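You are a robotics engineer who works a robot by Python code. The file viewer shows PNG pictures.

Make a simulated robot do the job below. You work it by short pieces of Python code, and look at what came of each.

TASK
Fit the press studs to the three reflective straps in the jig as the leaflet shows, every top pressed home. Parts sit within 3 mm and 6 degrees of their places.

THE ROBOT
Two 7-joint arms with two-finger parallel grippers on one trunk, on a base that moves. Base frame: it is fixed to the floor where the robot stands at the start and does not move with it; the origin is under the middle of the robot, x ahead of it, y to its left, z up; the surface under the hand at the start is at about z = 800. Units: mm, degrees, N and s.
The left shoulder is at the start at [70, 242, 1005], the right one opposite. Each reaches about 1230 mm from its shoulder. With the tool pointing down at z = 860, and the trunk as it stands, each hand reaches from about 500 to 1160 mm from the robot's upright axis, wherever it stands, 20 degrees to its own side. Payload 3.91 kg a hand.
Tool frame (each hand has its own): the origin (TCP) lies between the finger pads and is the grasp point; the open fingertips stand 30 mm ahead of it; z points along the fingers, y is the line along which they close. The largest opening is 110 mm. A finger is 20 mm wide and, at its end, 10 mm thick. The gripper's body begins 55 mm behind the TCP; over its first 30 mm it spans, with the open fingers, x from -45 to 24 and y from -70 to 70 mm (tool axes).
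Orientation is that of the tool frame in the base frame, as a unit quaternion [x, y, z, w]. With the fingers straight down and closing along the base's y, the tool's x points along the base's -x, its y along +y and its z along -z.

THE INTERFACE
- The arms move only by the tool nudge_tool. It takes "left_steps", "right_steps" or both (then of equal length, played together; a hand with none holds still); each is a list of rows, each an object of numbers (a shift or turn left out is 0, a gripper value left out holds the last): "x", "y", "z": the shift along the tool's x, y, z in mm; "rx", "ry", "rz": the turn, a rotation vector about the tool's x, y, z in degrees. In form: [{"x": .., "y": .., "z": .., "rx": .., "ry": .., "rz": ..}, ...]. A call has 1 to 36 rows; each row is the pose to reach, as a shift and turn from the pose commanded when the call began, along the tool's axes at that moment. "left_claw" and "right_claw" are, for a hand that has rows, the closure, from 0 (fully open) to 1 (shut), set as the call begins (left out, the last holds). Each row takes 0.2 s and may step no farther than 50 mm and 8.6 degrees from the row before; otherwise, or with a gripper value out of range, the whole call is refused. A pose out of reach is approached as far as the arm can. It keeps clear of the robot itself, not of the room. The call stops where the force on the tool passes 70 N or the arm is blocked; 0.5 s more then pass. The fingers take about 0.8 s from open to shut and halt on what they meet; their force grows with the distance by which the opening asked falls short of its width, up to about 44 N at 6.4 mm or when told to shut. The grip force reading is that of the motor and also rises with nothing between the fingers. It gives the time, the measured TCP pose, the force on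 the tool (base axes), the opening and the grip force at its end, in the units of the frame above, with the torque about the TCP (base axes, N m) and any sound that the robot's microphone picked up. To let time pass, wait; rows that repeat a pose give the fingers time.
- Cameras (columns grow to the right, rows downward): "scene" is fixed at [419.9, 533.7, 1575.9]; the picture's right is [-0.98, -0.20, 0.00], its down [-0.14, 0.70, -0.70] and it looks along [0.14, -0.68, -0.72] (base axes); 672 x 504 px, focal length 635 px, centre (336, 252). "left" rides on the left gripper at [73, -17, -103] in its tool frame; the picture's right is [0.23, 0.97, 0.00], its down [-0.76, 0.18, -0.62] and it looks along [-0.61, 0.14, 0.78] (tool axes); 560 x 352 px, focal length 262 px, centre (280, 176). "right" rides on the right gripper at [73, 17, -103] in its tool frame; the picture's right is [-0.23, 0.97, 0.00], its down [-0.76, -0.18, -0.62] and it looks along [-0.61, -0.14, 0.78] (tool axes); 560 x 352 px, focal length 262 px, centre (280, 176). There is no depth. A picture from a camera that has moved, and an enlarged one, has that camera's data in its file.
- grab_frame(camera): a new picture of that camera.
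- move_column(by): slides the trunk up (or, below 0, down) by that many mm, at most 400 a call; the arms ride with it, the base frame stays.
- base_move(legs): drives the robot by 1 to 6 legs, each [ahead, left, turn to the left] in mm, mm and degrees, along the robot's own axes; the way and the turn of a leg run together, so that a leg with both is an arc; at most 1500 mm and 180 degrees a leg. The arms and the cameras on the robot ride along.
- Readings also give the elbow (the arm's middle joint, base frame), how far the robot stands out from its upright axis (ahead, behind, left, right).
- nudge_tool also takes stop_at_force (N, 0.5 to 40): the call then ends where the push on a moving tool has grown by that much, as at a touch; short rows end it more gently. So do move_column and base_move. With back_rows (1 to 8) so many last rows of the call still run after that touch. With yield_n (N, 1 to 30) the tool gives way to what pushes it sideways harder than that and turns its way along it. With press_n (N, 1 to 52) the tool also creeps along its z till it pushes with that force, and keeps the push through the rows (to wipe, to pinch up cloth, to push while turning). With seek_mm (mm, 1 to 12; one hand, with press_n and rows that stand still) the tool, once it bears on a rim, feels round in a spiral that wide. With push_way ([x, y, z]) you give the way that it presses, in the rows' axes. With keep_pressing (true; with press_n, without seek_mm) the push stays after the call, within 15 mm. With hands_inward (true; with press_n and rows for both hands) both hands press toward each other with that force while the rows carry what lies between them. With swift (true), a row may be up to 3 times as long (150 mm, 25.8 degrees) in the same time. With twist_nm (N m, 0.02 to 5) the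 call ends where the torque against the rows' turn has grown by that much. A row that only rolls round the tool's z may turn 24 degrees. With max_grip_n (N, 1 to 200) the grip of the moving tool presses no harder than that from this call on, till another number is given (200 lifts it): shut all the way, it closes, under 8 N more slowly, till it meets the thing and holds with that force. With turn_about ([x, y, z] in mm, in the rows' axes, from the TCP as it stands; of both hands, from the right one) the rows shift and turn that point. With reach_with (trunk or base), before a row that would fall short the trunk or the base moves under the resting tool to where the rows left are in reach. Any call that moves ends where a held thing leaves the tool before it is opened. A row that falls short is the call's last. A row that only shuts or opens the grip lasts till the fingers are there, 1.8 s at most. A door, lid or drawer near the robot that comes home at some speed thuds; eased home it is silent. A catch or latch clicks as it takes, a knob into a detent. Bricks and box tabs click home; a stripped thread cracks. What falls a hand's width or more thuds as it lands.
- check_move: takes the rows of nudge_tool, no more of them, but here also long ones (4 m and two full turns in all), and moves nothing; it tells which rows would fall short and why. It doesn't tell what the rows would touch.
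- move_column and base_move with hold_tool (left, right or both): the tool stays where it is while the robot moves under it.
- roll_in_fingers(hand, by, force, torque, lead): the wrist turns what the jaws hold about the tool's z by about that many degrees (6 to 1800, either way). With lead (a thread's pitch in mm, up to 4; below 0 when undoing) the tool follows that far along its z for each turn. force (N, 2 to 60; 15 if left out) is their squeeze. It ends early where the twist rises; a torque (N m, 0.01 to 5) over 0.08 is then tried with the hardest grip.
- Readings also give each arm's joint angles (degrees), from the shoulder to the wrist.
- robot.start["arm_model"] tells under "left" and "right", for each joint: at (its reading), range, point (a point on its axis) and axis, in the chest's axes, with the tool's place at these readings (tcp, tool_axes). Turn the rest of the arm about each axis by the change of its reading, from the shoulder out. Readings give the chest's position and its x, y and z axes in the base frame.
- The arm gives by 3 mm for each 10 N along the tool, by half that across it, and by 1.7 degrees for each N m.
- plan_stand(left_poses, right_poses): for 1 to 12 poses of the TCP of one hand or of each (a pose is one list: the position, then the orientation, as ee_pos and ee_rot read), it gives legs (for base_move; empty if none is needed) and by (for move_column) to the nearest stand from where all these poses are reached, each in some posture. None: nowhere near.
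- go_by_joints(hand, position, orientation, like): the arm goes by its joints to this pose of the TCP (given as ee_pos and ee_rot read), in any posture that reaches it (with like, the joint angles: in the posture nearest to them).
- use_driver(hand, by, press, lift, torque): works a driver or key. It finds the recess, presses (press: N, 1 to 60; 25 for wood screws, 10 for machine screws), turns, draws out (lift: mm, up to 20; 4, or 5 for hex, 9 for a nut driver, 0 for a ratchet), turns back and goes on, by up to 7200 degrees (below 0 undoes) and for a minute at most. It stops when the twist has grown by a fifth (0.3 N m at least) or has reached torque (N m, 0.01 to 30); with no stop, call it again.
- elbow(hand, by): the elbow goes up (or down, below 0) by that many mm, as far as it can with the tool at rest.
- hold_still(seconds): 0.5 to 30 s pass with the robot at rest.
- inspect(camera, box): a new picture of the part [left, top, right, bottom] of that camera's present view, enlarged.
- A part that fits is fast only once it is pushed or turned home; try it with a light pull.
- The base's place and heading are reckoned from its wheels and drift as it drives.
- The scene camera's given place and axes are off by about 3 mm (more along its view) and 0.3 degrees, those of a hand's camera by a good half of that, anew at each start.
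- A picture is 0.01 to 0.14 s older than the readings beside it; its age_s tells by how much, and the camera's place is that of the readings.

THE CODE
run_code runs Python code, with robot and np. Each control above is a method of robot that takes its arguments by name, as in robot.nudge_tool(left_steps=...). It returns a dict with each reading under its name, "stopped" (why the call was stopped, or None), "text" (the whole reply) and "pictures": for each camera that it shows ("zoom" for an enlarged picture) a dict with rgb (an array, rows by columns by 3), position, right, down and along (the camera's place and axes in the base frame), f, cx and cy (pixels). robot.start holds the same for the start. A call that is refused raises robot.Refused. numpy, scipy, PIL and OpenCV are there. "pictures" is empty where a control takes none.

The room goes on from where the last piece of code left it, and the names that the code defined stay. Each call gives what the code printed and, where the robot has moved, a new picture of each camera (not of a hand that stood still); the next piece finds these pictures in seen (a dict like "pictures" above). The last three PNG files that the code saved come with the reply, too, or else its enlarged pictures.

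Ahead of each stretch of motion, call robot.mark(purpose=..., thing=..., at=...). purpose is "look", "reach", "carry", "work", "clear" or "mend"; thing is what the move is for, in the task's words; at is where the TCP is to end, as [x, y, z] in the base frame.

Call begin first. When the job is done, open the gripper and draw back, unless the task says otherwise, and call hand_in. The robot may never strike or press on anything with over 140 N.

Request:
begin()

```text
The code runs in /workdir/runs/start0.
time_s: 0.0
left_ee_pos: [780.1, 175.1, 1118.7]
left_ee_rot: [0.001, 1.0, 0.001, -0.001]
left_wrist_force: [0.2, 0.6, -0.3]
left_ft_torque: [0.03, 0.0, 0.01]
left_finger_gap: 109.8
left_grasp_force: 0.1
left_joint angles: [99.8, 37.6, -69.6, 93.4, 99.8, -115.3, 59.4]
left_elbow: [508.1, 545.3, 1091.2]
right_ee_pos: [603.9, -427.8, 1052.9]
right_ee_rot: [0.0, 1.0, 0.001, -0.001]
right_wrist_force: [0.0, 1.4, -0.4]
right_ft_torque: [0.01, 0.0, 0.02]
right_finger_gap: 110.0
right_grasp_force: 0.2
right_joint angles: [91.0, 70.9, -61.8, 117.3, -75.8, 115.3, -130.4]
right_elbow: [278.3, -743.0, 1024.7]
trunk travel left (down, up): [-450.0, 490.0]
robot x, y, heading: [0.2, 2.4, 0.1]
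stands out: [845.0, 270.0, 638.0, 836.0]
chest position: [9.2, -1.9, 1005.1]
chest axes: [[1.0, 0.0, -0.0089], [0.0, 1.0, 0.0018], [0.0089, -0.0018, 1.0]]
at 0 s; pictures: scene, right, left
```

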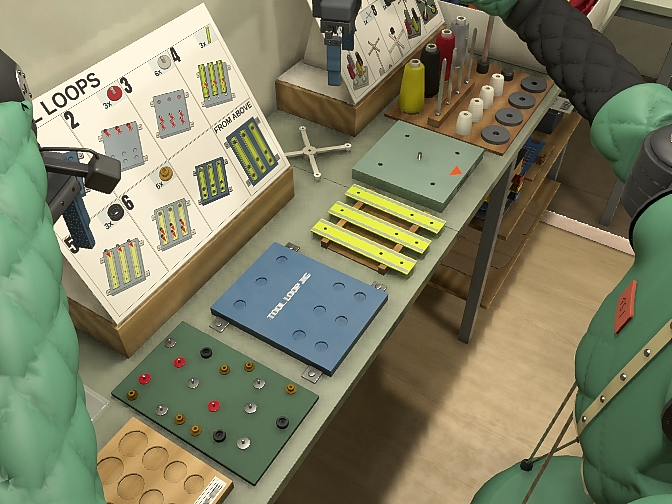

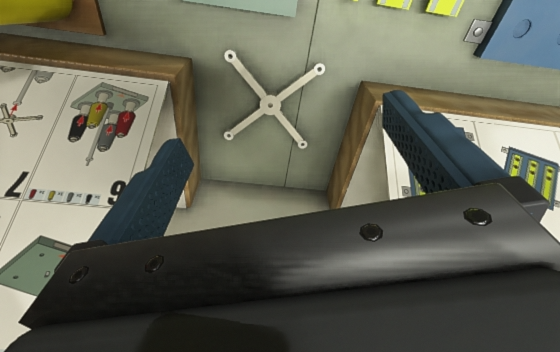

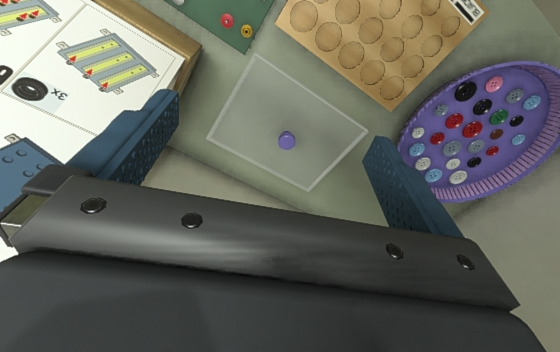

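```python
from PIL import Image
print(robot.start.keys())
for k,v in robot.start['pictures'].items():
    print(k,{a:b for a,b in v.items() if a!='rgb'})
print(robot.start['arm_model'])
r=robot.inspect(camera='scene',box=[20,0,300,210])
r=robot.inspect(camera='scene',box=[50,130,300,330])
r=robot.inspect(camera='scene',box=[100,300,340,490])
print(r['text'])
```

```text
dict_keys(['stopped', 'text', 'time_s', 'left_ee_pos', 'left_ee_rot', 'left_wrist_force', 'left_ft_torque', 'left_finger_gap', 'left_grasp_force', 'left_joint angles', 'left_elbow', 'right_ee_pos', 'right_ee_rot', 'right_wrist_force', 'right_ft_torque', 'right_finger_gap', 'right_grasp_force', 'right_joint angles', 'right_elbow', 'trunk travel left (down, up)', 'robot x, y, heading', 'stands out', 'chest position', 'chest axes', 'pictures', 'arm_model'])
scene {'position': array([ 419.9,  533.7, 1575.9]), 'right': array([-0.9804, -0.1971,  0.    ]), 'down': array([-0.1411,  0.702 , -0.6981]), 'along': array([ 0.1376, -0.6844, -0.716 ]), 'f': 635.1, 'cx': 336.0, 'cy': 252.0, 'age_s': 0.072}
right {'position': array([ 531.9, -412.1, 1154.8]), 'right': array([ 2.282e-01,  9.737e-01, -9.000e-04]), 'down': array([ 0.761 , -0.1778,  0.624 ]), 'along': array([ 0.6074, -0.1431, -0.7814]), 'f': 262.2, 'cx': 280.0, 'cy': 176.0, 'age_s': 0.018}
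left {'position': array([ 708.1,  157.8, 1222.5]), 'right': array([-0.2257,  0.9742,  0.0036]), 'down': array([0.763 , 0.1744, 0.6225]), 'along': array([ 0.6057,  0.1433, -0.7826]), 'f': 262.2, 'cx': 280.0, 'cy': 176.0, 'age_s': 0.042}
{'left': {'at': [99.79, 37.59, -69.63, 93.41, 99.84, -115.31, 59.39], 'range': [[-66.0, 170.0], [-23.0, 147.0], [-147.0, 147.0], [2.0, 144.0], [-164.0, 164.0], [-115.0, 115.0], [-172.0, 172.0]], 'point': [[61.0, 157.7, 1.0], [61.0, 244.3, 0.8], [187.5, 343.4, 23.6], [501.2, 546.8, 93.4], [603.6, 443.7, 169.4], [757.4, 179.9, 317.7], [758.4, 179.8, 262.7]], 'axis': [[0.0, -1.0, 0.0018], [-0.1788, 0.0018, 0.9839], [-0.7796, -0.6103, -0.1405], [0.3765, -0.2775, -0.8839], [-0.4531, 0.777, -0.4369], [-0.8605, -0.5093, -0.0134], [-0.0169, 0.0023, 0.9999]], 'slides': [False, False, False, False, False, False, False], 'tcp': [760.6, 179.5, 127.7], 'tool_axes': [[-0.9999, -0.0002, -0.0169], [-0.0001, 1.0, -0.0023], [0.0169, -0.0023, -0.9999]]}, 'right': {'at': [90.99, 70.9, -61.76, 117.25, -75.79, 115.28, -130.42], 'range': [[-66.0, 170.0], [-23.0, 147.0], [-147.0, 147.0], [2.0, 144.0], [-164.0, 164.0], [-115.0, 115.0], [-172.0, 172.0]], 'point': [[61.0, -154.0, 1.6], [61.0, -240.7, 1.7], [114.1, -394.0, 3.4], [268.3, -740.9, 25.6], [385.6, -657.0, 103.8], [582.1, -422.9, 251.4], [583.1, -423.1, 196.4]], 'axis': [[0.0, -1.0, 0.0018], [0.0262, -0.0018, -0.9997], [0.3271, -0.9449, 0.0103], [-0.47, -0.1532, 0.8692], [0.5791, 0.6897, 0.4347], [-0.7612, 0.6484, -0.0149], [0.0169, -0.0031, -0.9999]], 'slides': [False, False, False, False, False, False, False], 'tcp': [585.3, -423.5, 61.4], 'tool_axes': [[-0.9999, 0.0, -0.0169], [0.0, 1.0, -0.0031], [0.0169, -0.0031, -0.9999]]}}
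2.65 times; it has an f, cx and cy of its own
at 0 s; pictures: 002_zoom.png, 003_zoom.png, 004_zoom.png
```

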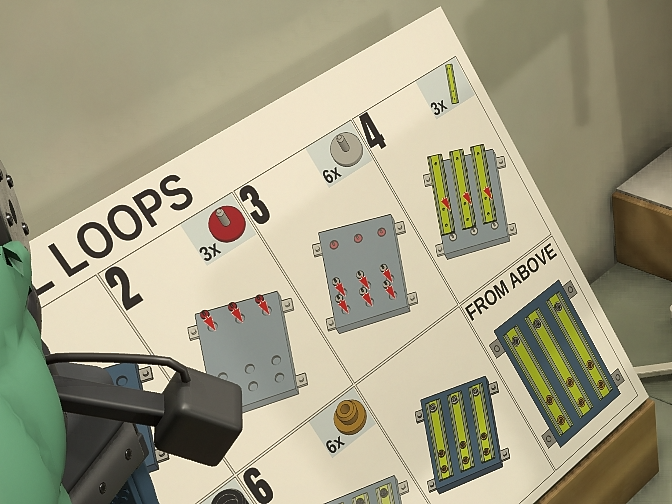

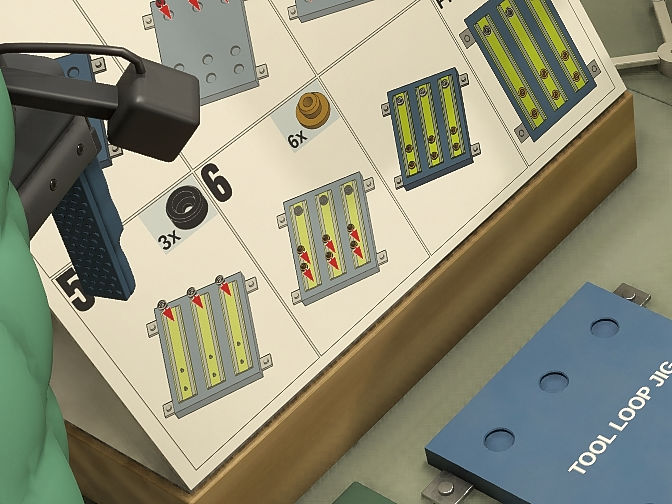

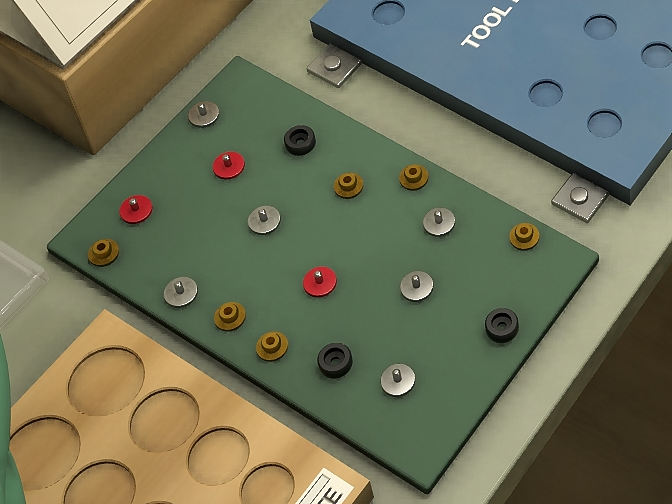

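```python
r=robot.inspect(camera='scene',box=[85,70,205,160])
r=robot.inspect(camera='scene',box=[180,110,300,215])
r=robot.inspect(camera='scene',box=[90,185,210,305])
```

```text
at 0 s; pictures: 005_zoom.png, 006_zoom.png, 007_zoom.png
```

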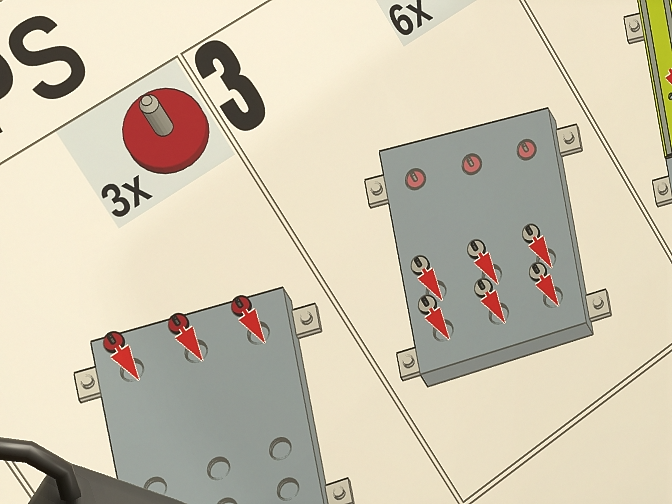

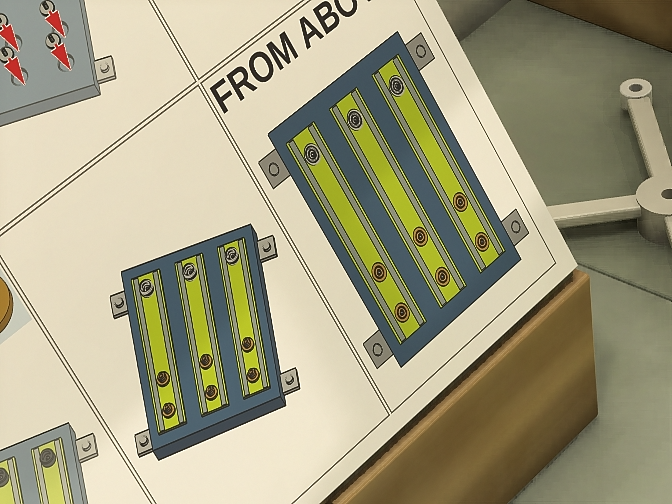

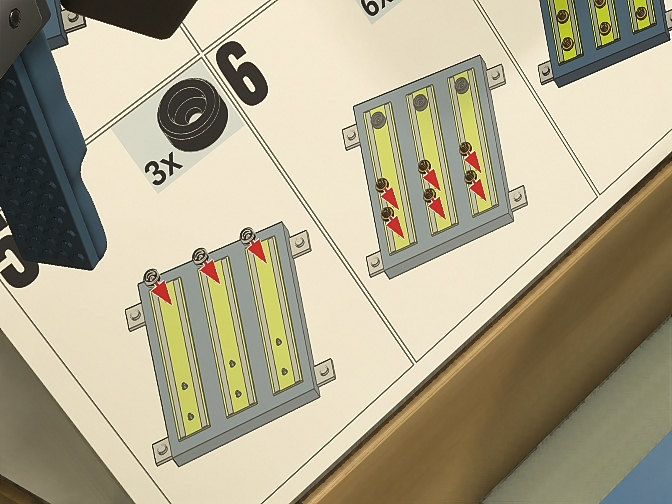

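```python
r=robot.inspect(camera='scene',box=[200,230,400,390])
r=robot.inspect(camera='scene',box=[300,170,460,290])
r=robot.inspect(camera='left',box=[0,0,210,210])
```

```text
at 0 s; pictures: 008_zoom.png, 009_zoom.png, 010_zoom.png
```

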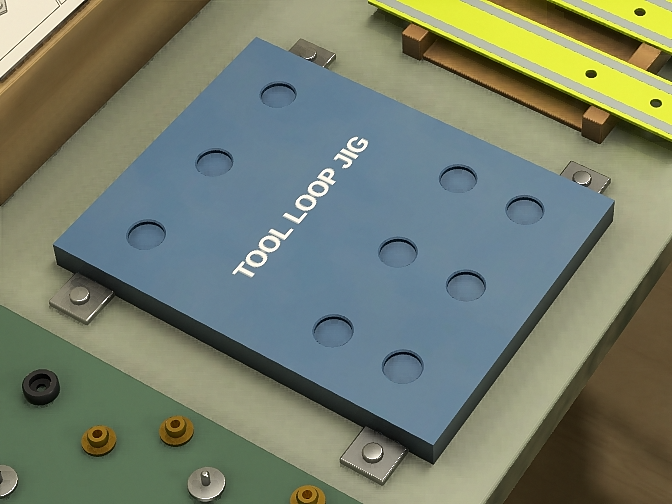

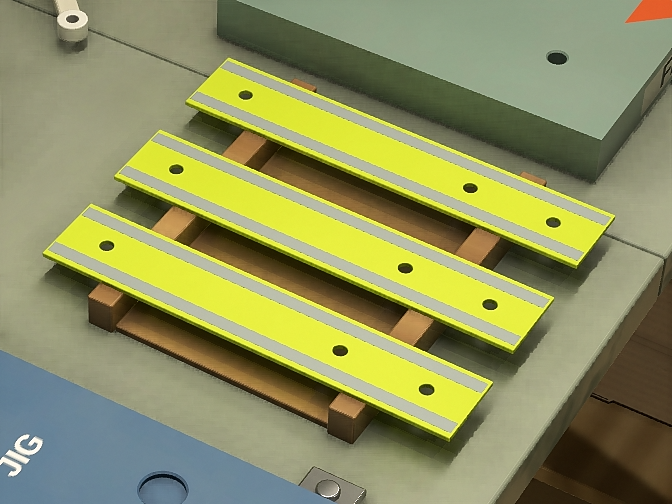

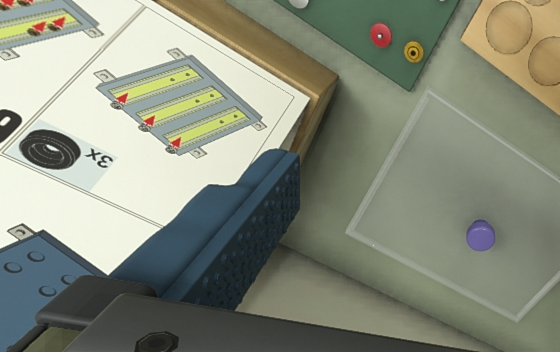

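```python
import numpy as np, cv2
from scipy.spatial.transform import Rotation as Rot
np.set_printoptions(precision=2,suppress=True,linewidth=150)
def ray(p,u,v):
    d=np.array(p['along'])+np.array(p['right'])*(u-p['cx'])/p['f']+np.array(p['down'])*(v-p['cy'])/p['f']
    return np.array(p['position'],float),d/np.linalg.norm(d)
def onz(p,u,v,z):
    o,d=ray(p,u,v); return o+d*(z-o[2])/d[2]
def proj(p,X):
    X=np.asarray(X,float)-np.array(p['position']); z=X@np.array(p['along'])
    return np.stack([p['cx']+p['f']*(X@np.array(p['right']))/z,p['cy']+p['f']*(X@np.array(p['down']))/z],-1)
def tri(rs):
    A=np.zeros((3,3));b=np.zeros(3)
    for o,d in rs:
        M=np.eye(3)-np.outer(d,d);A+=M;b+=M@o
    X=np.linalg.solve(A,b)
    return X,[np.linalg.norm(np.cross(X-o,d)) for o,d in rs]
def zoom(cam,box):
    return robot.inspect(camera=cam,box=[int(b) for b in box])['pictures']['zoom']
def save(p,name):
    Image.fromarray(p['rgb'] if isinstance(p,dict) else p).save(name)
S0=robot.start['pictures']['scene'];L0=robot.start['pictures']['left'];R0=robot.start['pictures']['right']
a=zoom('left',[190,0,290,63]);b=zoom('scene',[112,350,212,425]);c=zoom('right',[360,0,560,126])
for k in (a,b,c):print({x:y for x,y in k.items() if x!='rgb'},k['rgb'].shape)
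for nm,uv in dict(jigA=(276,241),jigB=(387,295),jigC=(329,373),jigD=(211,308),trayA=(185,320),trayB=(319,397),trayC=(254,485),trayD=(111,392)).items():
    print(nm,onz(S0,*uv,810))
```

```text
{'position': array([ 708.1,  157.8, 1222.5]), 'right': array([-0.23,  0.97,  0.  ]), 'down': array([0.76, 0.17, 0.62]), 'along': array([ 0.61,  0.14, -0.78]), 'f': 1464.8, 'cx': 503.5, 'cy': 983.4, 'age_s': 0.042} (352, 560, 3)
{'position': array([ 419.9,  533.7, 1575.9]), 'right': array([-0.98, -0.2 ,  0.  ]), 'down': array([-0.14,  0.7 , -0.7 ]), 'along': array([ 0.14, -0.68, -0.72]), 'f': 4267.7, 'cx': 1505.3, 'cy': -658.6, 'age_s': 0.072} (504, 672, 3)
{'position': array([ 531.9, -412.1, 1154.8]), 'right': array([ 0.23,  0.97, -0.  ]), 'down': array([ 0.76, -0.18,  0.62]), 'along': array([ 0.61, -0.14, -0.78]), 'f': 732.4, 'cx': -222.2, 'cy': 491.7, 'age_s': 0.018} (352, 560, 3)
jigA [ 673.06 -203.94  810.  ]
jigB [ 469.39 -121.25  810.  ]
jigC [529.53  38.91 810.  ]
jigD [733.25 -41.26 810.  ]
trayA [764.32 -11.01 810.  ]
trayB [535.07  79.74 810.  ]
trayC [587.26 217.44 810.  ]
trayD [819.48 128.84 810.  ]
at 0 s; pictures: 011_zoom.png, 012_zoom.png, 013_zoom.png
```

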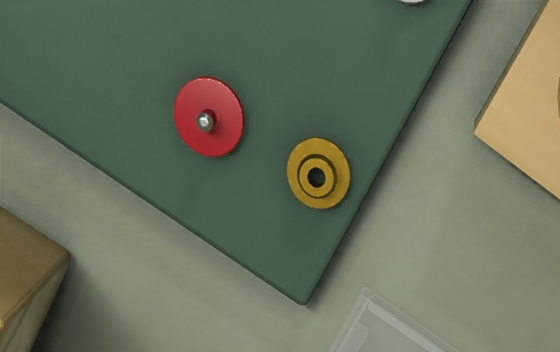

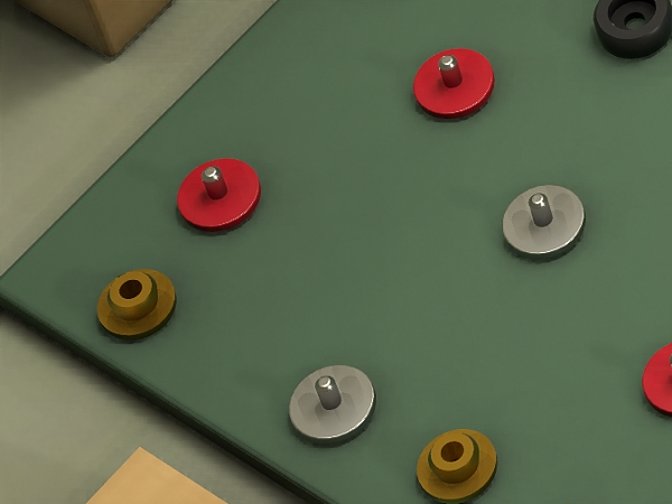

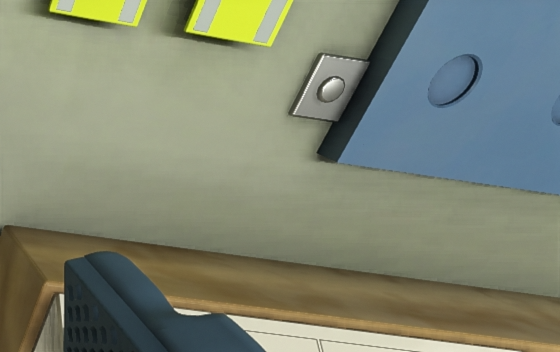

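```python
print('red tip',tri([ray(a,204,121),ray(b,211,172)]))
print('red disc',tri([ray(a,209,116),ray(b,219,192)]))
print('brass top',tri([ray(a,316,177),ray(b,131,289)]))
print('brass disc',tri([ray(a,319,173),ray(b,136,301)]))
print('tray corner',tri([ray(a,305,302),ray(b,-3,279)]))
d=zoom('scene',[250,230,330,290])
e=zoom('scene',[310,175,410,250])
```

```text
red tip (array([778.59, 103.29, 825.07]), [np.float64(0.5388664658575281), np.float64(0.538866465857649)])
red disc (array([778.55, 103.32, 817.66]), [np.float64(0.5096749369057141), np.float64(0.5096749369058485)])
brass top (array([785.05, 130.49, 821.2 ]), [np.float64(0.5432732957227414), np.float64(0.5432732957226637)])
brass disc (array([784.77, 130.81, 817.27]), [np.float64(0.5528375202160288), np.float64(0.5528375202161719)])
tray corner (array([814.84, 131.64, 817.22]), [np.float64(0.48564447830060203), np.float64(0.48564447830061264)])
at 0 s; pictures: 014_zoom.png, 015_zoom.png
```

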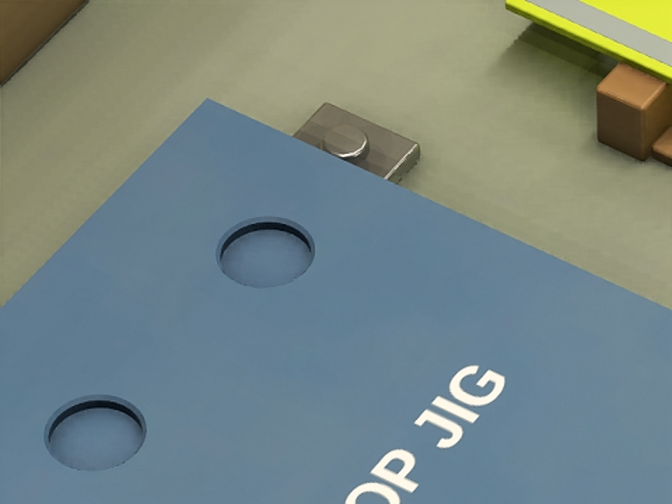

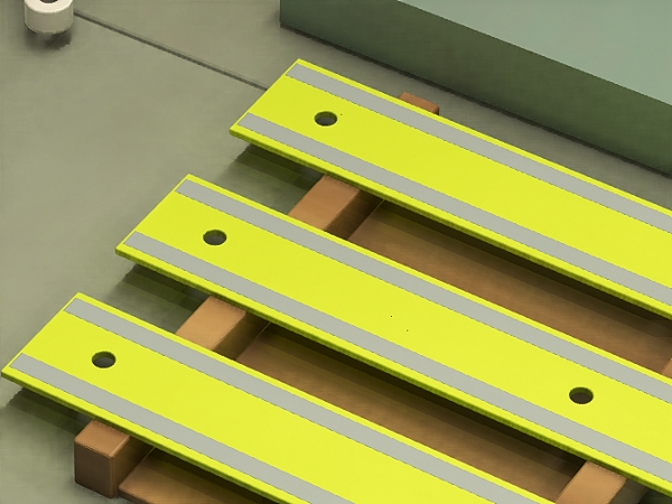

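```python
print('jig corner',tri([ray(c,337,162),ray(d,207,98)]))
print('jig pocket',tri([ray(c,455,81),ray(d,265.5,252)]))
print('bolt',tri([ray(c,331,89),ray(d,345,140)]))
print('strap corner',tri([ray(c,272,45),ray(e,1,372)]),tri([ray(c,185,32),ray(e,79,293)]))
def ortho(p,x0,x1,y0,y1,z,s):
    # picture: up = +x, left = +y
    xs=np.arange(x1,x0,-1/s);ys=np.arange(y1,y0,-1/s)
    X,Y=np.meshgrid(xs,ys,indexing='ij')
    uv=proj(p,np.stack([X,Y,np.full_like(X,z)],-1)).astype(np.float32)
    return cv2.remap(p['rgb'],uv[...,0]-.5,uv[...,1]-.5,cv2.INTER_CUBIC)
big=zoom('scene',[90,160,470,500])
o=ortho(big,380,900,-480,300,820,1.3)
for x in range(400,900,100):cv2.line(o,(0,int((900-x)*1.3)),(o.shape[1],int((900-x)*1.3)),(255,0,255),1);cv2.putText(o,str(x),(2,int((900-x)*1.3)-2),0,.5,(255,255,255))
for y in range(-400,300,100):cv2.line(o,(int((300-y)*1.3),0),(int((300-y)*1.3),o.shape[0]),(255,0,255),1);cv2.putText(o,str(y),(int((300-y)*1.3)+2,12),0,.5,(255,255,255))
save(o,'o.png')
```

```text
jig corner (array([ 672.2 , -195.47,  816.5 ]), [np.float64(0.5237505841393395), np.float64(0.5237505841392747)])
jig pocket (array([ 649.5 , -156.06,  816.7 ]), [np.float64(0.5997461107951423), np.float64(0.5997461107952643)])
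bolt (array([ 644.49, -198.54,  806.83]), [np.float64(0.7984235387228222), np.float64(0.7984235387227153)])
strap corner (array([ 618.56, -232.11,  818.75]), [np.float64(0.7235430022503373), np.float64(0.7235430022500945)]) (array([ 605.83, -265.84,  818.23]), [np.float64(0.32874814660166507), np.float64(0.32874814660148166)])
at 0 s; pictures: o.png
```

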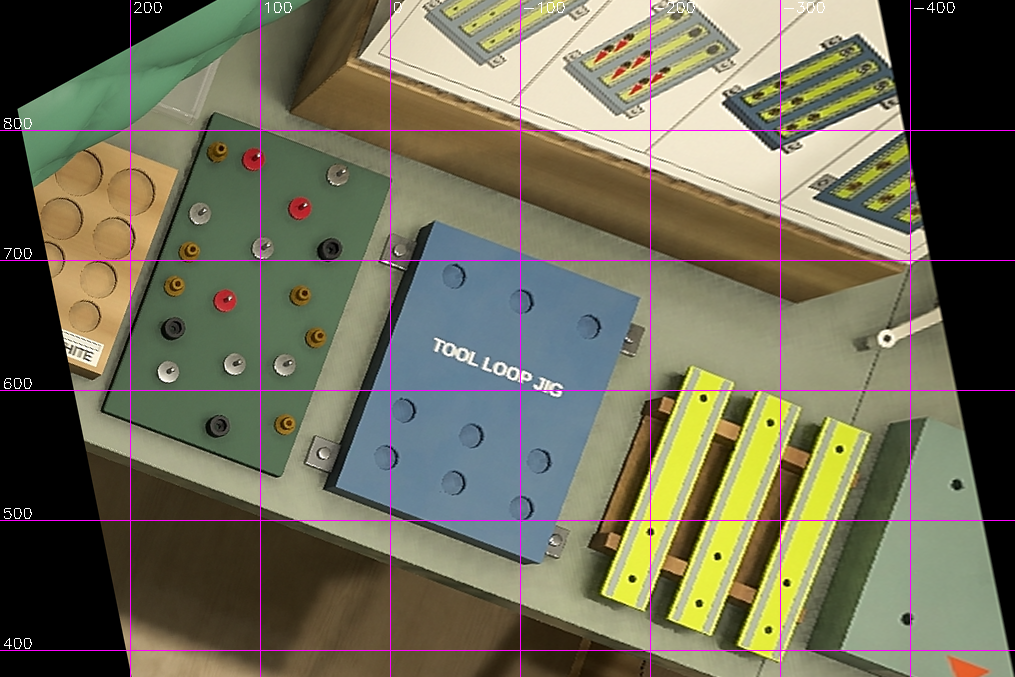

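```python
def zz(u,v): return (100+u*240/672+ -0, 300+v*190/504)
t=zoom('scene',[100,300,340,490])
parts={'R1':(320,281),'R2':(229,165),'R3':(136,208),
'S1':(398,380),'S2':(417,285),'S3':(439,221),'S4':(181,291),'S5':(264,219),'S6':(204,113),
'K1':(502,326),'K2':(335,361),'K3':(299,140),
'B1':(524,236),'B2':(414,177),'B3':(348,185),'B4':(272,346),'B5':(229,316),'B6':(103,252)}
P0={k:onz(t,*v,817.5) for k,v in parts.items()}
for k,v in P0.items():print(k,v)
j=zoom('scene',[200,230,400,390])
pk={'r0':(146,234),'r1':(214,162),'r2':(278,95),'m0':(333,330),'m1':(397,251.5),'m2':(458,178.5),'n0':(403,366.5),'n1':(465.5,285.5),'n2':(524.5,209.5)}
J0={k:onz(j,*v,816.6) for k,v in pk.items()}
for k,v in J0.items():print(k,v)
for i in '012':
    dd=J0['r'+i]-J0['n'+i];print(np.linalg.norm(dd),np.degrees(np.arctan2(dd[1],dd[0])),np.linalg.norm(J0['m'+i]-J0['n'+i]))
print(np.linalg.norm(J0['r0']-J0['r2'])/2)
def Rdown(yaw): return Rot.from_euler('z',yaw,degrees=True)*Rot.from_quat([0,1,0,0])
YAW=-20.7
q=list(Rdown(YAW).as_quat())
lp=[[*J0[k][:2],848]+q for k in ('r0','r2','n0','n2')]+[[*P0[k][:2],846]+q for k in ('B6','S6','K1','S1')]
rp=[[*J0[k][:2]*0.4+J0['n'+k[1]][:2]*0.6,848]+q for k in ('r0','r2')]+[[490,-320,848]+q,[530,-215,848]+q]
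print(robot.plan_stand(left_poses=lp,right_poses=rp))
```

```text
R1 [669.89 125.56 817.5 ]
R2 [741.03  67.97 817.5 ]
R3 [779.15 103.23 817.5 ]
S1 [614.86 169.94 817.5 ]
S2 [620.86 118.04 817.5 ]
S3 [620.5   79.45 817.5 ]
S4 [737.   144.88 817.5 ]
S5 [710.7   96.34 817.5 ]
S6 [767.09  38.24 817.5 ]
K1 [572.69 131.85 817.5 ]
K2 [648.12 166.37 817.5 ]
K3 [709.6   45.07 817.5 ]
B1 [574.66  79.47 817.5 ]
B2 [641.26  55.73 817.5 ]
B3 [674.25  67.53 817.5 ]
B4 [681.21 164.8  817.5 ]
B5 [708.03 153.41 817.5 ]
B6 [785.13 131.5  817.5 ]
r0 [689.54 -52.08 816.6 ]
r1 [ 669.93 -104.18  816.6 ]
r2 [ 650.09 -155.98  816.6 ]
m0 [585.74 -13.4  816.6 ]
m1 [566.42 -65.59 816.6 ]
m2 [ 546.45 -117.68  816.6 ]
n0 [549.01   0.58 816.6 ]
n1 [529.71 -51.64 816.6 ]
n2 [ 510.14 -104.18  816.6 ]
150.07487452282373 -20.5403421004933 39.30773047182645
149.74021346820345 -20.5405342762384 39.267556693707384
149.2357581719461 -20.310879465298605 38.741340042004616
55.56808536960734
{'stopped': None, 'text': 'legs: []\nby: 0.0', 'legs': [], 'by': 0.0, 'pictures': {}}
at 0 s; pictures: scene, 017_zoom.png, 018_zoom.png
```

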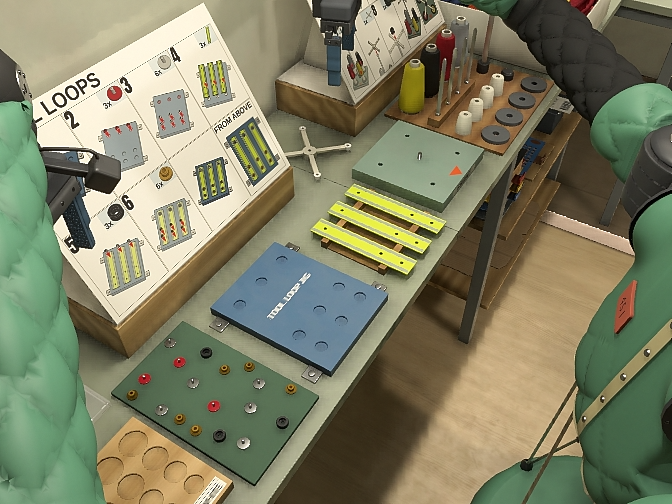

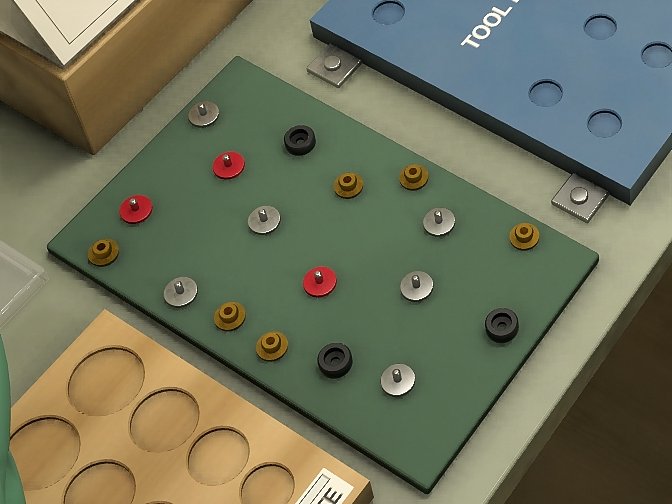

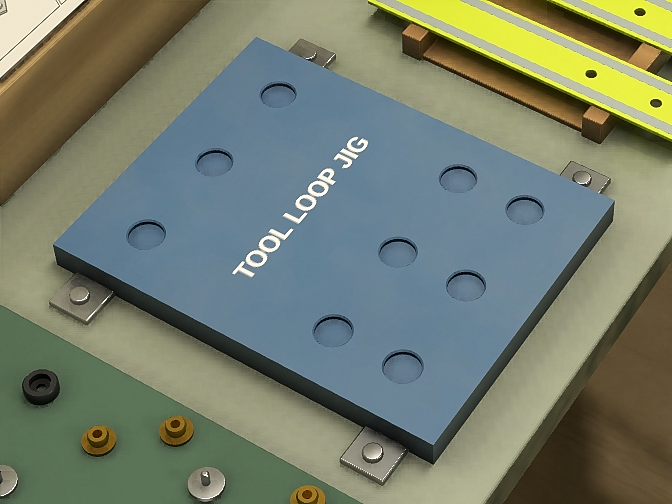

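```python
from scipy.spatial.transform import Slerp
st={'last':robot.start}
cmd={h:[np.array(robot.start[h+'_ee_pos'],float),Rot.from_quat(robot.start[h+'_ee_rot'])] for h in('left','right')}
def torows(h,poses):
    p0,r0=cmd[h];rows=[]
    for p,r in poses:
        d=r0.inv().apply(np.asarray(p,float)-p0);w=(r0.inv()*r).as_rotvec(degrees=True)
        rows.append(dict(zip(('x','y','z','rx','ry','rz'),[round(float(x),3) for x in (*d,*w)])))
    return rows
RD=Rdown(YAW)
ps=[([640,120,930],RD),([670,125,848],RD),([690,-52,848],RD),([650,-156,848],RD),([510,-104,848],RD),([549,0,848],RD),([573,132,846],RD),([785,131,846],RD)]
print(robot.check_move(left_steps=torows('left',ps))['text'])
ps=[([530,-260,930],RD),([527,-215,848],RD),([488,-320,848],RD),([619,-26,860],RD),([580,-130,848],RD)]
print(robot.check_move(right_steps=torows('right',ps))['text'])
print(onz(S0,128,358,801),onz(S0,293,198,801))
# board: picture 5's black socket centre seen by both cameras
print(tri([ray(S0,115,212),ray(L0,28,89)]))
print(tri([ray(S0,118,331),ray(L0,201,45)]))
print(tri([ray(S0,294,167),ray(R0,361,82)]))
```

```text
every row is in reach
every row is in reach
[824.92  65.81 801.  ] [ 674.77 -328.64  801.  ]
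(array([ 831.67,  -25.19, 1007.88]), [np.float64(0.997136256353171), np.float64(0.9971362563532535)])
(array([795.27,  92.16, 909.45]), [np.float64(4.149534390834919), np.float64(4.149534390834942)])
(array([ 664.09, -345.76,  856.16]), [np.float64(11.011517685145698), np.float64(11.011517685145575)])
at 0 s; pictures: scene
```

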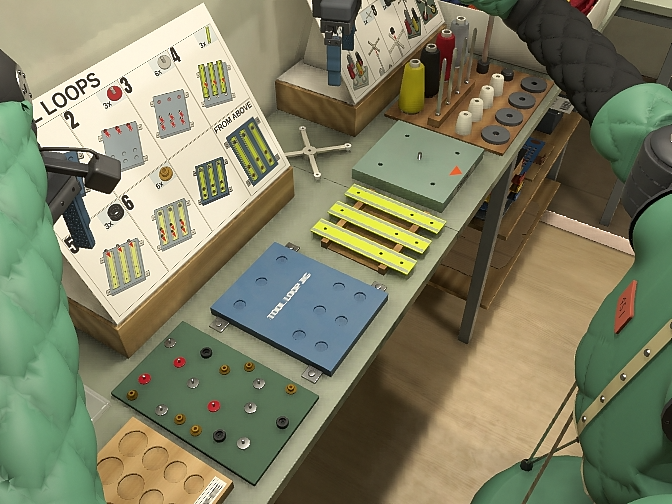

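```python
U=np.array([np.cos(np.radians(YAW)),np.sin(np.radians(YAW)),0]);V=np.array([-U[1],U[0],0]);Z=np.array([0,0,1.])
def uvz(p): p=np.asarray(p);return np.stack([p@U,p@V,p[...,2]],-1)
def xyz(u,v,z): return u*U+v*V+z*Z
la=zoom('left',[0,0,210,210]);sa=zoom('scene',[90,185,210,305])
for A,B in [((197,153),(134,314)),((105,76),(299,241)),((258,124),(162,450)),((180,57),(324,370)),((50,148),(192,114))]:
    X,e_=tri([ray(la,*A),ray(sa,*B)]);print(uvz(X),np.array(e_))
for k,v in P0.items():print(k,uvz(v))
for k,v in J0.items():print(k,uvz(v))
r=zoom('scene',[290,0,400,100])
```

```text
[780.31 316.74 959.78] [0.89 0.89]
[768.27 259.58 950.54] [0.1 0.1]
[762.38 334.44 922.08] [1.28 1.28]
[752.76 276.83 911.47] [0.9 0.9]
[ 783.06  272.59 1010.63] [0.41 0.41]
R1 [582.26 354.24 817.5 ]
R2 [669.16 325.52 817.5 ]
R3 [692.36 371.97 817.5 ]
S1 [515.1  376.31 817.5 ]
S2 [539.06 329.88 817.5 ]
S3 [552.36 293.65 817.5 ]
S4 [638.21 396.04 817.5 ]
S5 [630.77 341.34 817.5 ]
S6 [704.05 306.92 817.5 ]
K1 [489.12 325.77 817.5 ]
K2 [547.47 384.73 817.5 ]
K3 [647.86 292.99 817.5 ]
B1 [509.47 277.47 817.5 ]
B2 [580.16 278.81 817.5 ]
B3 [606.85 301.5  817.5 ]
B4 [578.98 394.95 817.5 ]
B5 [608.1  393.77 817.5 ]
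B6 [687.96 400.53 817.5 ]
r0 [663.43 195.02 816.6 ]
r1 [663.51 139.35 816.6 ]
r2 [663.26  83.88 816.6 ]
m0 [552.67 194.51 816.6 ]
m1 [553.04 138.85 816.6 ]
m2 [552.77  83.07 816.6 ]
n0 [513.36 194.6  816.6 ]
n1 [513.77 138.94 816.6 ]
n2 [514.03  82.87 816.6 ]
at 0 s; pictures: 024_zoom.png, 025_zoom.png, 026_zoom.png
```

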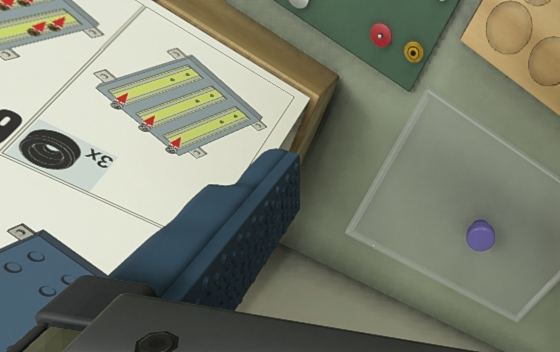

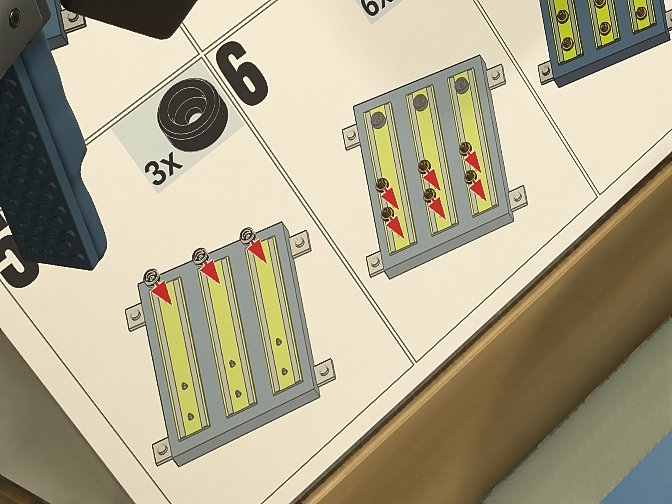

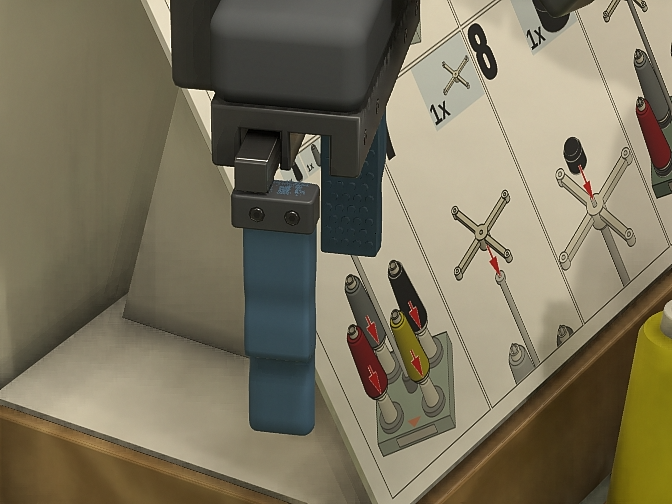

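```python
log=[]
def pose(h): r=st['last'];return np.array(r[h+'_ee_pos'],float),Rot.from_quat(r[h+'_ee_rot'])
def smooth(h,way,R1=None,vmax=40,nmin=2,rad=25):
    # way: list of points; corners are rounded; eased start and end
    p0,r0=cmd[h];R1=r0 if R1 is None else R1
    pts=[p0]+[np.asarray(w,float) for w in way];dense=[pts[0]]
    for i in range(1,len(pts)-1):
        a_,b_,c_=pts[i-1],pts[i],pts[i+1]
        la_,lc_=np.linalg.norm(a_-b_),np.linalg.norm(c_-b_)
        s=b_+(a_-b_)*min(rad/max(la_,1e-6),.5);e_=b_+(c_-b_)*min(rad/max(lc_,1e-6),.5)
        for t_ in np.linspace(0,1,9):dense.append((1-t_)**2*s+2*t_*(1-t_)*b_+t_**2*e_)
    dense.append(pts[-1]);dense=np.array(dense)
    L=np.r_[0,np.cumsum(np.linalg.norm(np.diff(dense,axis=0),axis=1)+1e-9)]
    ang=(r0.inv()*R1).magnitude()*180/np.pi
    n=int(max(nmin,np.ceil(L[-1]*1.57/vmax),np.ceil(ang*1.57/8)))
    s=(1-np.cos(np.pi*np.arange(1,n+1)/n))/2
    sl=Slerp([0,1],Rot.concatenate([r0,R1]))
    return [(np.array([np.interp(x*L[-1],L,dense[:,k]) for k in range(3)]),sl(min(x,1))) for x in s]
def show(r,h):
    p,R_=pose(h)
    print(f"t={r['time_s']} {h} uvz={uvz(p)} rot_err={(R_*RD.inv()).as_rotvec(degrees=True)} F={r[h+'_wrist_force']} gap={r[h+'_finger_gap']} grip={r[h+'_grasp_force']} stopped={r['stopped']}",[l for l in r['text'].split('\n') if any(w in l.lower() for w in('sound','click','thud','heard'))])
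def run(h,poses,gap=None,**kw):
    a_={h+'_steps':torows(h,poses)}
    if gap is not None:a_[h+'_claw']=float(np.clip(1-gap/110,0,1))
    r=robot.nudge_tool(**a_,**kw);st['last']=r;log.append((h,r))
    if r['stopped'] or 'press_n' in kw: cmd[h]=list(pose(h))
    else: cmd[h]=[np.array(poses[-1][0],float),poses[-1][1]]
    show(r,h);return r
def go(h,way,R1=None,gap=None,vmax=40,nmin=2,rad=25,**kw): return run(h,smooth(h,way,R1,vmax,nmin,rad),gap,**kw)
robot.mark(purpose='reach',thing='red cap',at=[670,125.6,850])
r=go('left',[xyz(566,356,965)],RD,gap=18)
print(r['text'])
```

```text
t=2.8 left uvz=[566.11 358.55 963.5 ] rot_err=[-0.15 -0.2   0.42] F=[0.0, -0.7, 0.1] gap=17.8 grip=0.1 stopped=None []
time_s: 2.8
left_ee_pos: [656.3, 135.3, 963.5]
left_ee_rot: [0.176, 0.984, -0.001, 0.002]
left_wrist_force: [0.0, -0.7, 0.1]
left_ft_torque: [-0.02, 0.01, 0.0]
left_finger_gap: 17.8
left_grasp_force: 0.1
left_joint angles: [102.1, 45.3, -86.3, 117.2, 102.7, -96.5, 52.6]
left_elbow: [468.5, 602.1, 1091.7]
right_ee_pos: [604.0, -428.1, 1053.0]
right_ee_rot: [0.0, 1.0, 0.002, -0.001]
right_wrist_force: [0.5, -1.2, -0.3]
right_ft_torque: [-0.01, 0.03, -0.01]
right_finger_gap: 110.0
right_grasp_force: 0.1
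right_joint angles: [91.1, 70.8, -61.7, 117.0, -75.7, 115.4, -130.5]
right_elbow: [276.1, -740.9, 1024.9]
left joints allow a turn about the tool's z of: [220.0, -120.0]
trunk travel left (down, up): [-450.0, 490.0]
robot x, y, heading: [0.2, 2.4, 0.1]
stands out: [710.0, 270.0, 680.0, 836.0]
chest position: [8.2, -1.9, 1002.1]
chest axes: [[1.0, 0.0, -0.0083], [0.0, 1.0, 0.0018], [0.0083, -0.0018, 1.0]]
at 3 s; pictures: scene, left
```

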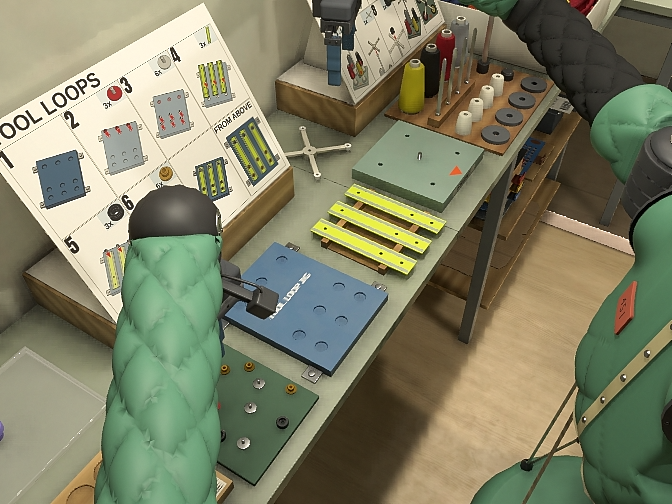

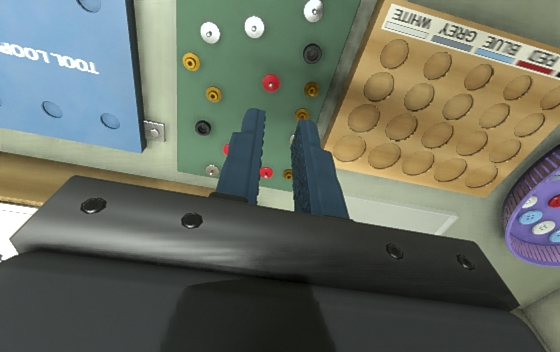

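```python
def frame(cam): return robot.grab_frame(camera=cam)['pictures'][cam]
def zoom_at(cam,X,half=16,base=None):
    base=base if base is not None else cur[cam]
    uv=proj(base,X);dist=(np.asarray(X)-base['position'])@base['along']
    H,W=base['rgb'].shape[:2]
    hp=max(half*base['f']/dist,H/12);wp=hp*W/H
    l=int(np.clip(uv[0]-wp,0,W-2*wp));t_=int(np.clip(uv[1]-hp,0,H-2*hp))
    return zoom(cam,[l,t_,min(W,l+int(2*wp)),min(H,t_+int(2*hp))])
def rect(p,X,half=16,s=10):
    # plan view at the height of X: up=+u, left=+v
    g=(np.arange(int(2*half*s))+.5)/s-half
    A,B=np.meshgrid(-g,-g,indexing='ij')
    Pn=np.asarray(X)+A[...,None]*U+B[...,None]*V
    uv=proj(p,Pn).astype(np.float32)
    return cv2.remap(p['rgb'],uv[...,0]-.5,uv[...,1]-.5,cv2.INTER_CUBIC)
cur={'left':seen['left'],'scene':seen['scene']}
L1=seen['left']
views={}
tiles=[]
for k in ('R1','S1','S2','S3','K2','B2','B3','B4','K3'):
    p=zoom_at('left',P0[k]);views.setdefault(k,[]).append(p);tiles.append(rect(p,P0[k],16,8))
for k in ('r0','r1','r2','m0'):
    p=zoom_at('left',J0[k]);views.setdefault(k,[]).append(p);tiles.append(rect(p,J0[k],16,8))
def sheet(tiles,n=5,cross=True):
    ts=[]
    for t_ in tiles:
        t_=t_.copy();h_,w_=t_.shape[:2]
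        if cross:
            cv2.line(t_,(w_//2,0),(w_//2,h_),(0,255,255),1);cv2.line(t_,(0,h_//2),(w_,h_//2),(0,255,255),1)
        ts.append(t_)
    while len(ts)%n:ts.append(np.zeros_like(ts[0]))
    return np.vstack([np.hstack(ts[i:i+n]) for i in range(0,len(ts),n)])
save(sheet(tiles),'s.png')
save(views['R1'][0],'r1.png')
save(zoom('left',[220,90,340,165]),'f.png')
print({x:repr(y) for x,y in views['R1'][0].items() if x!='rgb'})
```

```text
{'position': 'array([ 582.2,  146.4, 1067.6])', 'right': 'array([ 0.12,  0.99, -0.  ])', 'down': 'array([ 0.78, -0.1 ,  0.62])', 'along': 'array([ 0.62, -0.08, -0.78])', 'f': '1578.6', 'cx': '343.2', 'cy': '717.9', 'age_s': '0.045'}
at 3 s; pictures: s.png, r1.png, f.png
```

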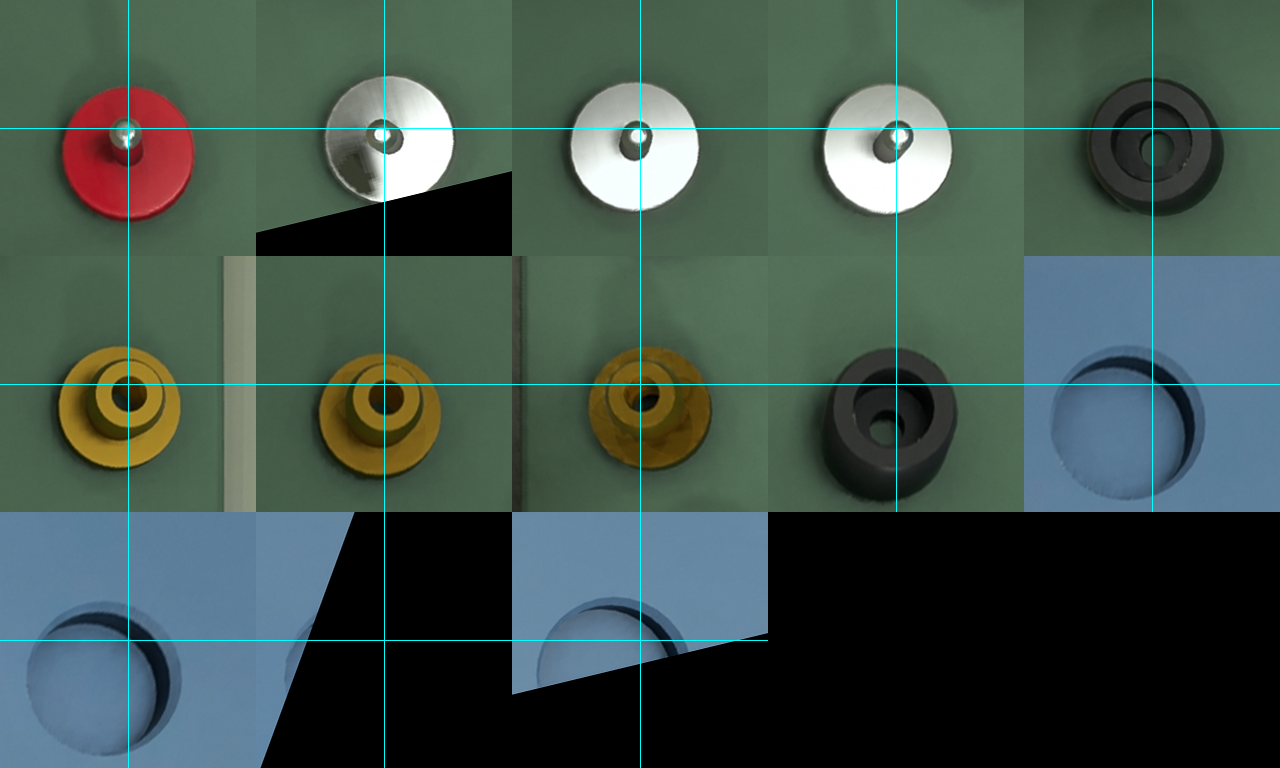

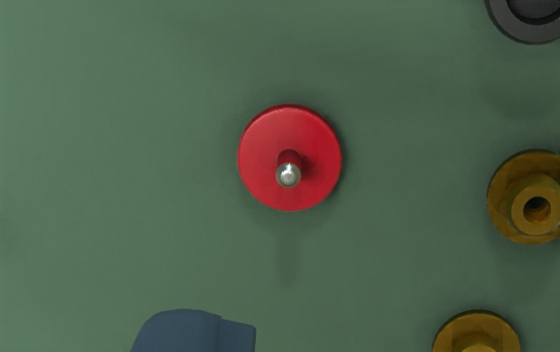

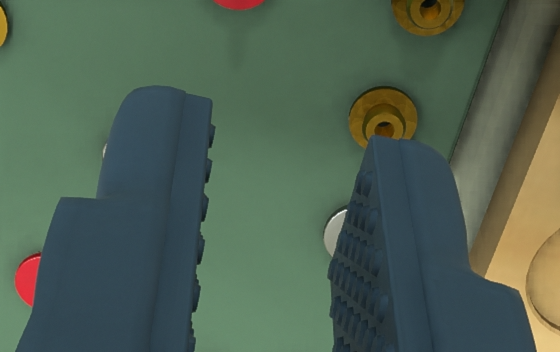

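```python
from scipy.optimize import least_squares
from scipy.ndimage import map_coordinates,gaussian_filter
def samp(img,p,Pn):
    uv=proj(p,Pn);H,W=img.shape[:2]
    ok=(uv[...,0]>1)&(uv[...,0]<W-1)&(uv[...,1]>1)&(uv[...,1]<H-1)
    return np.stack([map_coordinates(img[...,c],[uv[...,1]-.5,uv[...,0]-.5],order=1,mode='nearest') for c in range(img.shape[2])],-1),ok
def angs(p,X,arc,n=72):
    d=np.asarray(X)-p['position'];a0=np.arctan2(d[1],d[0])
    if np.isscalar(arc):return a0+np.radians(np.linspace(-arc,arc,n))
    return a0+np.radians(np.concatenate([np.linspace(a,b,max(6,int(n*(b-a)/200))) for a,b in arc]))
def fitc(p,X,r0,arc=85,search=6,win=.7,fixr=False):
    img=gaussian_filter(np.sqrt(p['rgb'].astype(float)),(1,1,0));X=np.array(X,float)
    A=angs(p,X,arc);D=np.stack([np.cos(A),np.sin(A),0*A],-1)
    if search>0:
        g=np.arange(-search,search+.01,.25);G=np.stack(np.meshgrid(g,g,[0.],indexing='ij'),-1).reshape(-1,3)
        a_,o1=samp(img,p,X+G[:,None]+D*(r0+.3));b_,o2=samp(img,p,X+G[:,None]+D*(r0-.3))
        sc=(np.sqrt(np.linalg.norm(a_-b_,axis=-1))*o1*o2).sum(1);X=X+G[sc.argmax()]
    r=r0
    for it in range(3):
        rs=np.arange(r-win,r+win+.001,.04)
        a_,ok=samp(img,p,X+D[:,None]*rs[None,:,None])
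        gm=gaussian_filter(np.linalg.norm(np.gradient(a_,axis=1),axis=-1),(0,1.5))
        i=gm.argmax(1);good=ok.all(1)&(i>0)&(i<len(rs)-1)
        E=(X+D*rs[i][:,None])[good]
        if len(E)<8:return X,np.nan,np.nan,E
        f=lambda q:np.linalg.norm(E[:,:2]-q[:2],axis=1)-(r0 if fixr else q[2])
        s=least_squares(f,[X[0],X[1],r],loss='cauchy',f_scale=.06)
        X[:2]=s.x[:2];r=r0 if fixr else s.x[2];win=max(win*.7,.35)
    return X,r,np.median(np.abs(s.fun)),E
def drawfit(p,res,half=14,s=9):
    X,r,e_,E=res;t_=rect(p,X,half,s).copy()
    for e1 in E:
        d=e1-X;t_[int(np.clip((half-d@U)*s,0,t_.shape[0]-1)),int(np.clip((half-d@V)*s,0,t_.shape[1]-1))]=(255,0,255)
    cv2.drawMarker(t_,(int(half*s),int(half*s)),(0,255,255),cv2.MARKER_CROSS,8,1)
    return t_
rad={'R':8,'S':8,'B':7.5,'K':7.8,'r':9.6,'m':9.6,'n':9.6}
tiles=[];obs={}
for k in views:
    X0=P0.get(k,J0.get(k))
    res=fitc(views[k][0],X0,rad[k[0]],arc=180 if k[0] in 'rmn' else 85);print(k,uvz(res[0]),np.array(res[1:3]));tiles.append(drawfit(views[k][0],res))
save(sheet(tiles,cross=False),'s.png')
fz=zoom('left',[220,90,340,165]);p,R_=pose('left');im=fz['rgb'].copy()
for sy in(-1,1):
    for sx in (10,-10):
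        for zt in (30,0):
            uv=proj(fz,p+R_.apply([sx,sy*17.8/2,zt]));print(sy,sx,zt,uv);cv2.drawMarker(im,tuple(int(x) for x in uv),(255,0,0),cv2.MARKER_CROSS,8,1)
save(im,'f.png')
```

```text
R1 [579.15 354.19 817.5 ] [8.24 0.01]
S1 [513.63 375.72 817.5 ] [7.96 0.01]
S2 [536.75 330.56 817.5 ] [7.99 0.01]
S3 [549.76 294.69 817.5 ] [8.01 0.01]
K2 [545.98 384.54 817.5 ] [7.78 0.04]
B2 [577.28 279.84 817.5 ] [7.58 0.01]
B3 [603.02 301.99 817.5 ] [7.59 0.01]
B4 [576.06 393.81 817.5 ] [7.52 0.01]
K3 [644.24 293.45 817.5 ] [8.14 0.02]
r0 [658.58 198.07 816.6 ] [9.69 0.03]
r1 [658.66 142.34 816.6 ] [9.69 0.03]
r2 [658.58  88.39 816.6 ] [7.93 0.01]
m0 [547.85 198.34 816.6 ] [9.14 0.02]
-1 10 30 [212.8  112.95]
-1 10 0 [199.71 245.02]
-1 -10 30 [182.52 254.81]
-1 -10 0 [165.26 399.99]
1 10 30 [358.37 144.26]
1 10 0 [373.33 279.63]
1 -10 30 [317.5  281.51]
1 -10 0 [324.02 428.65]
at 3 s; pictures: s.png, f.png
```

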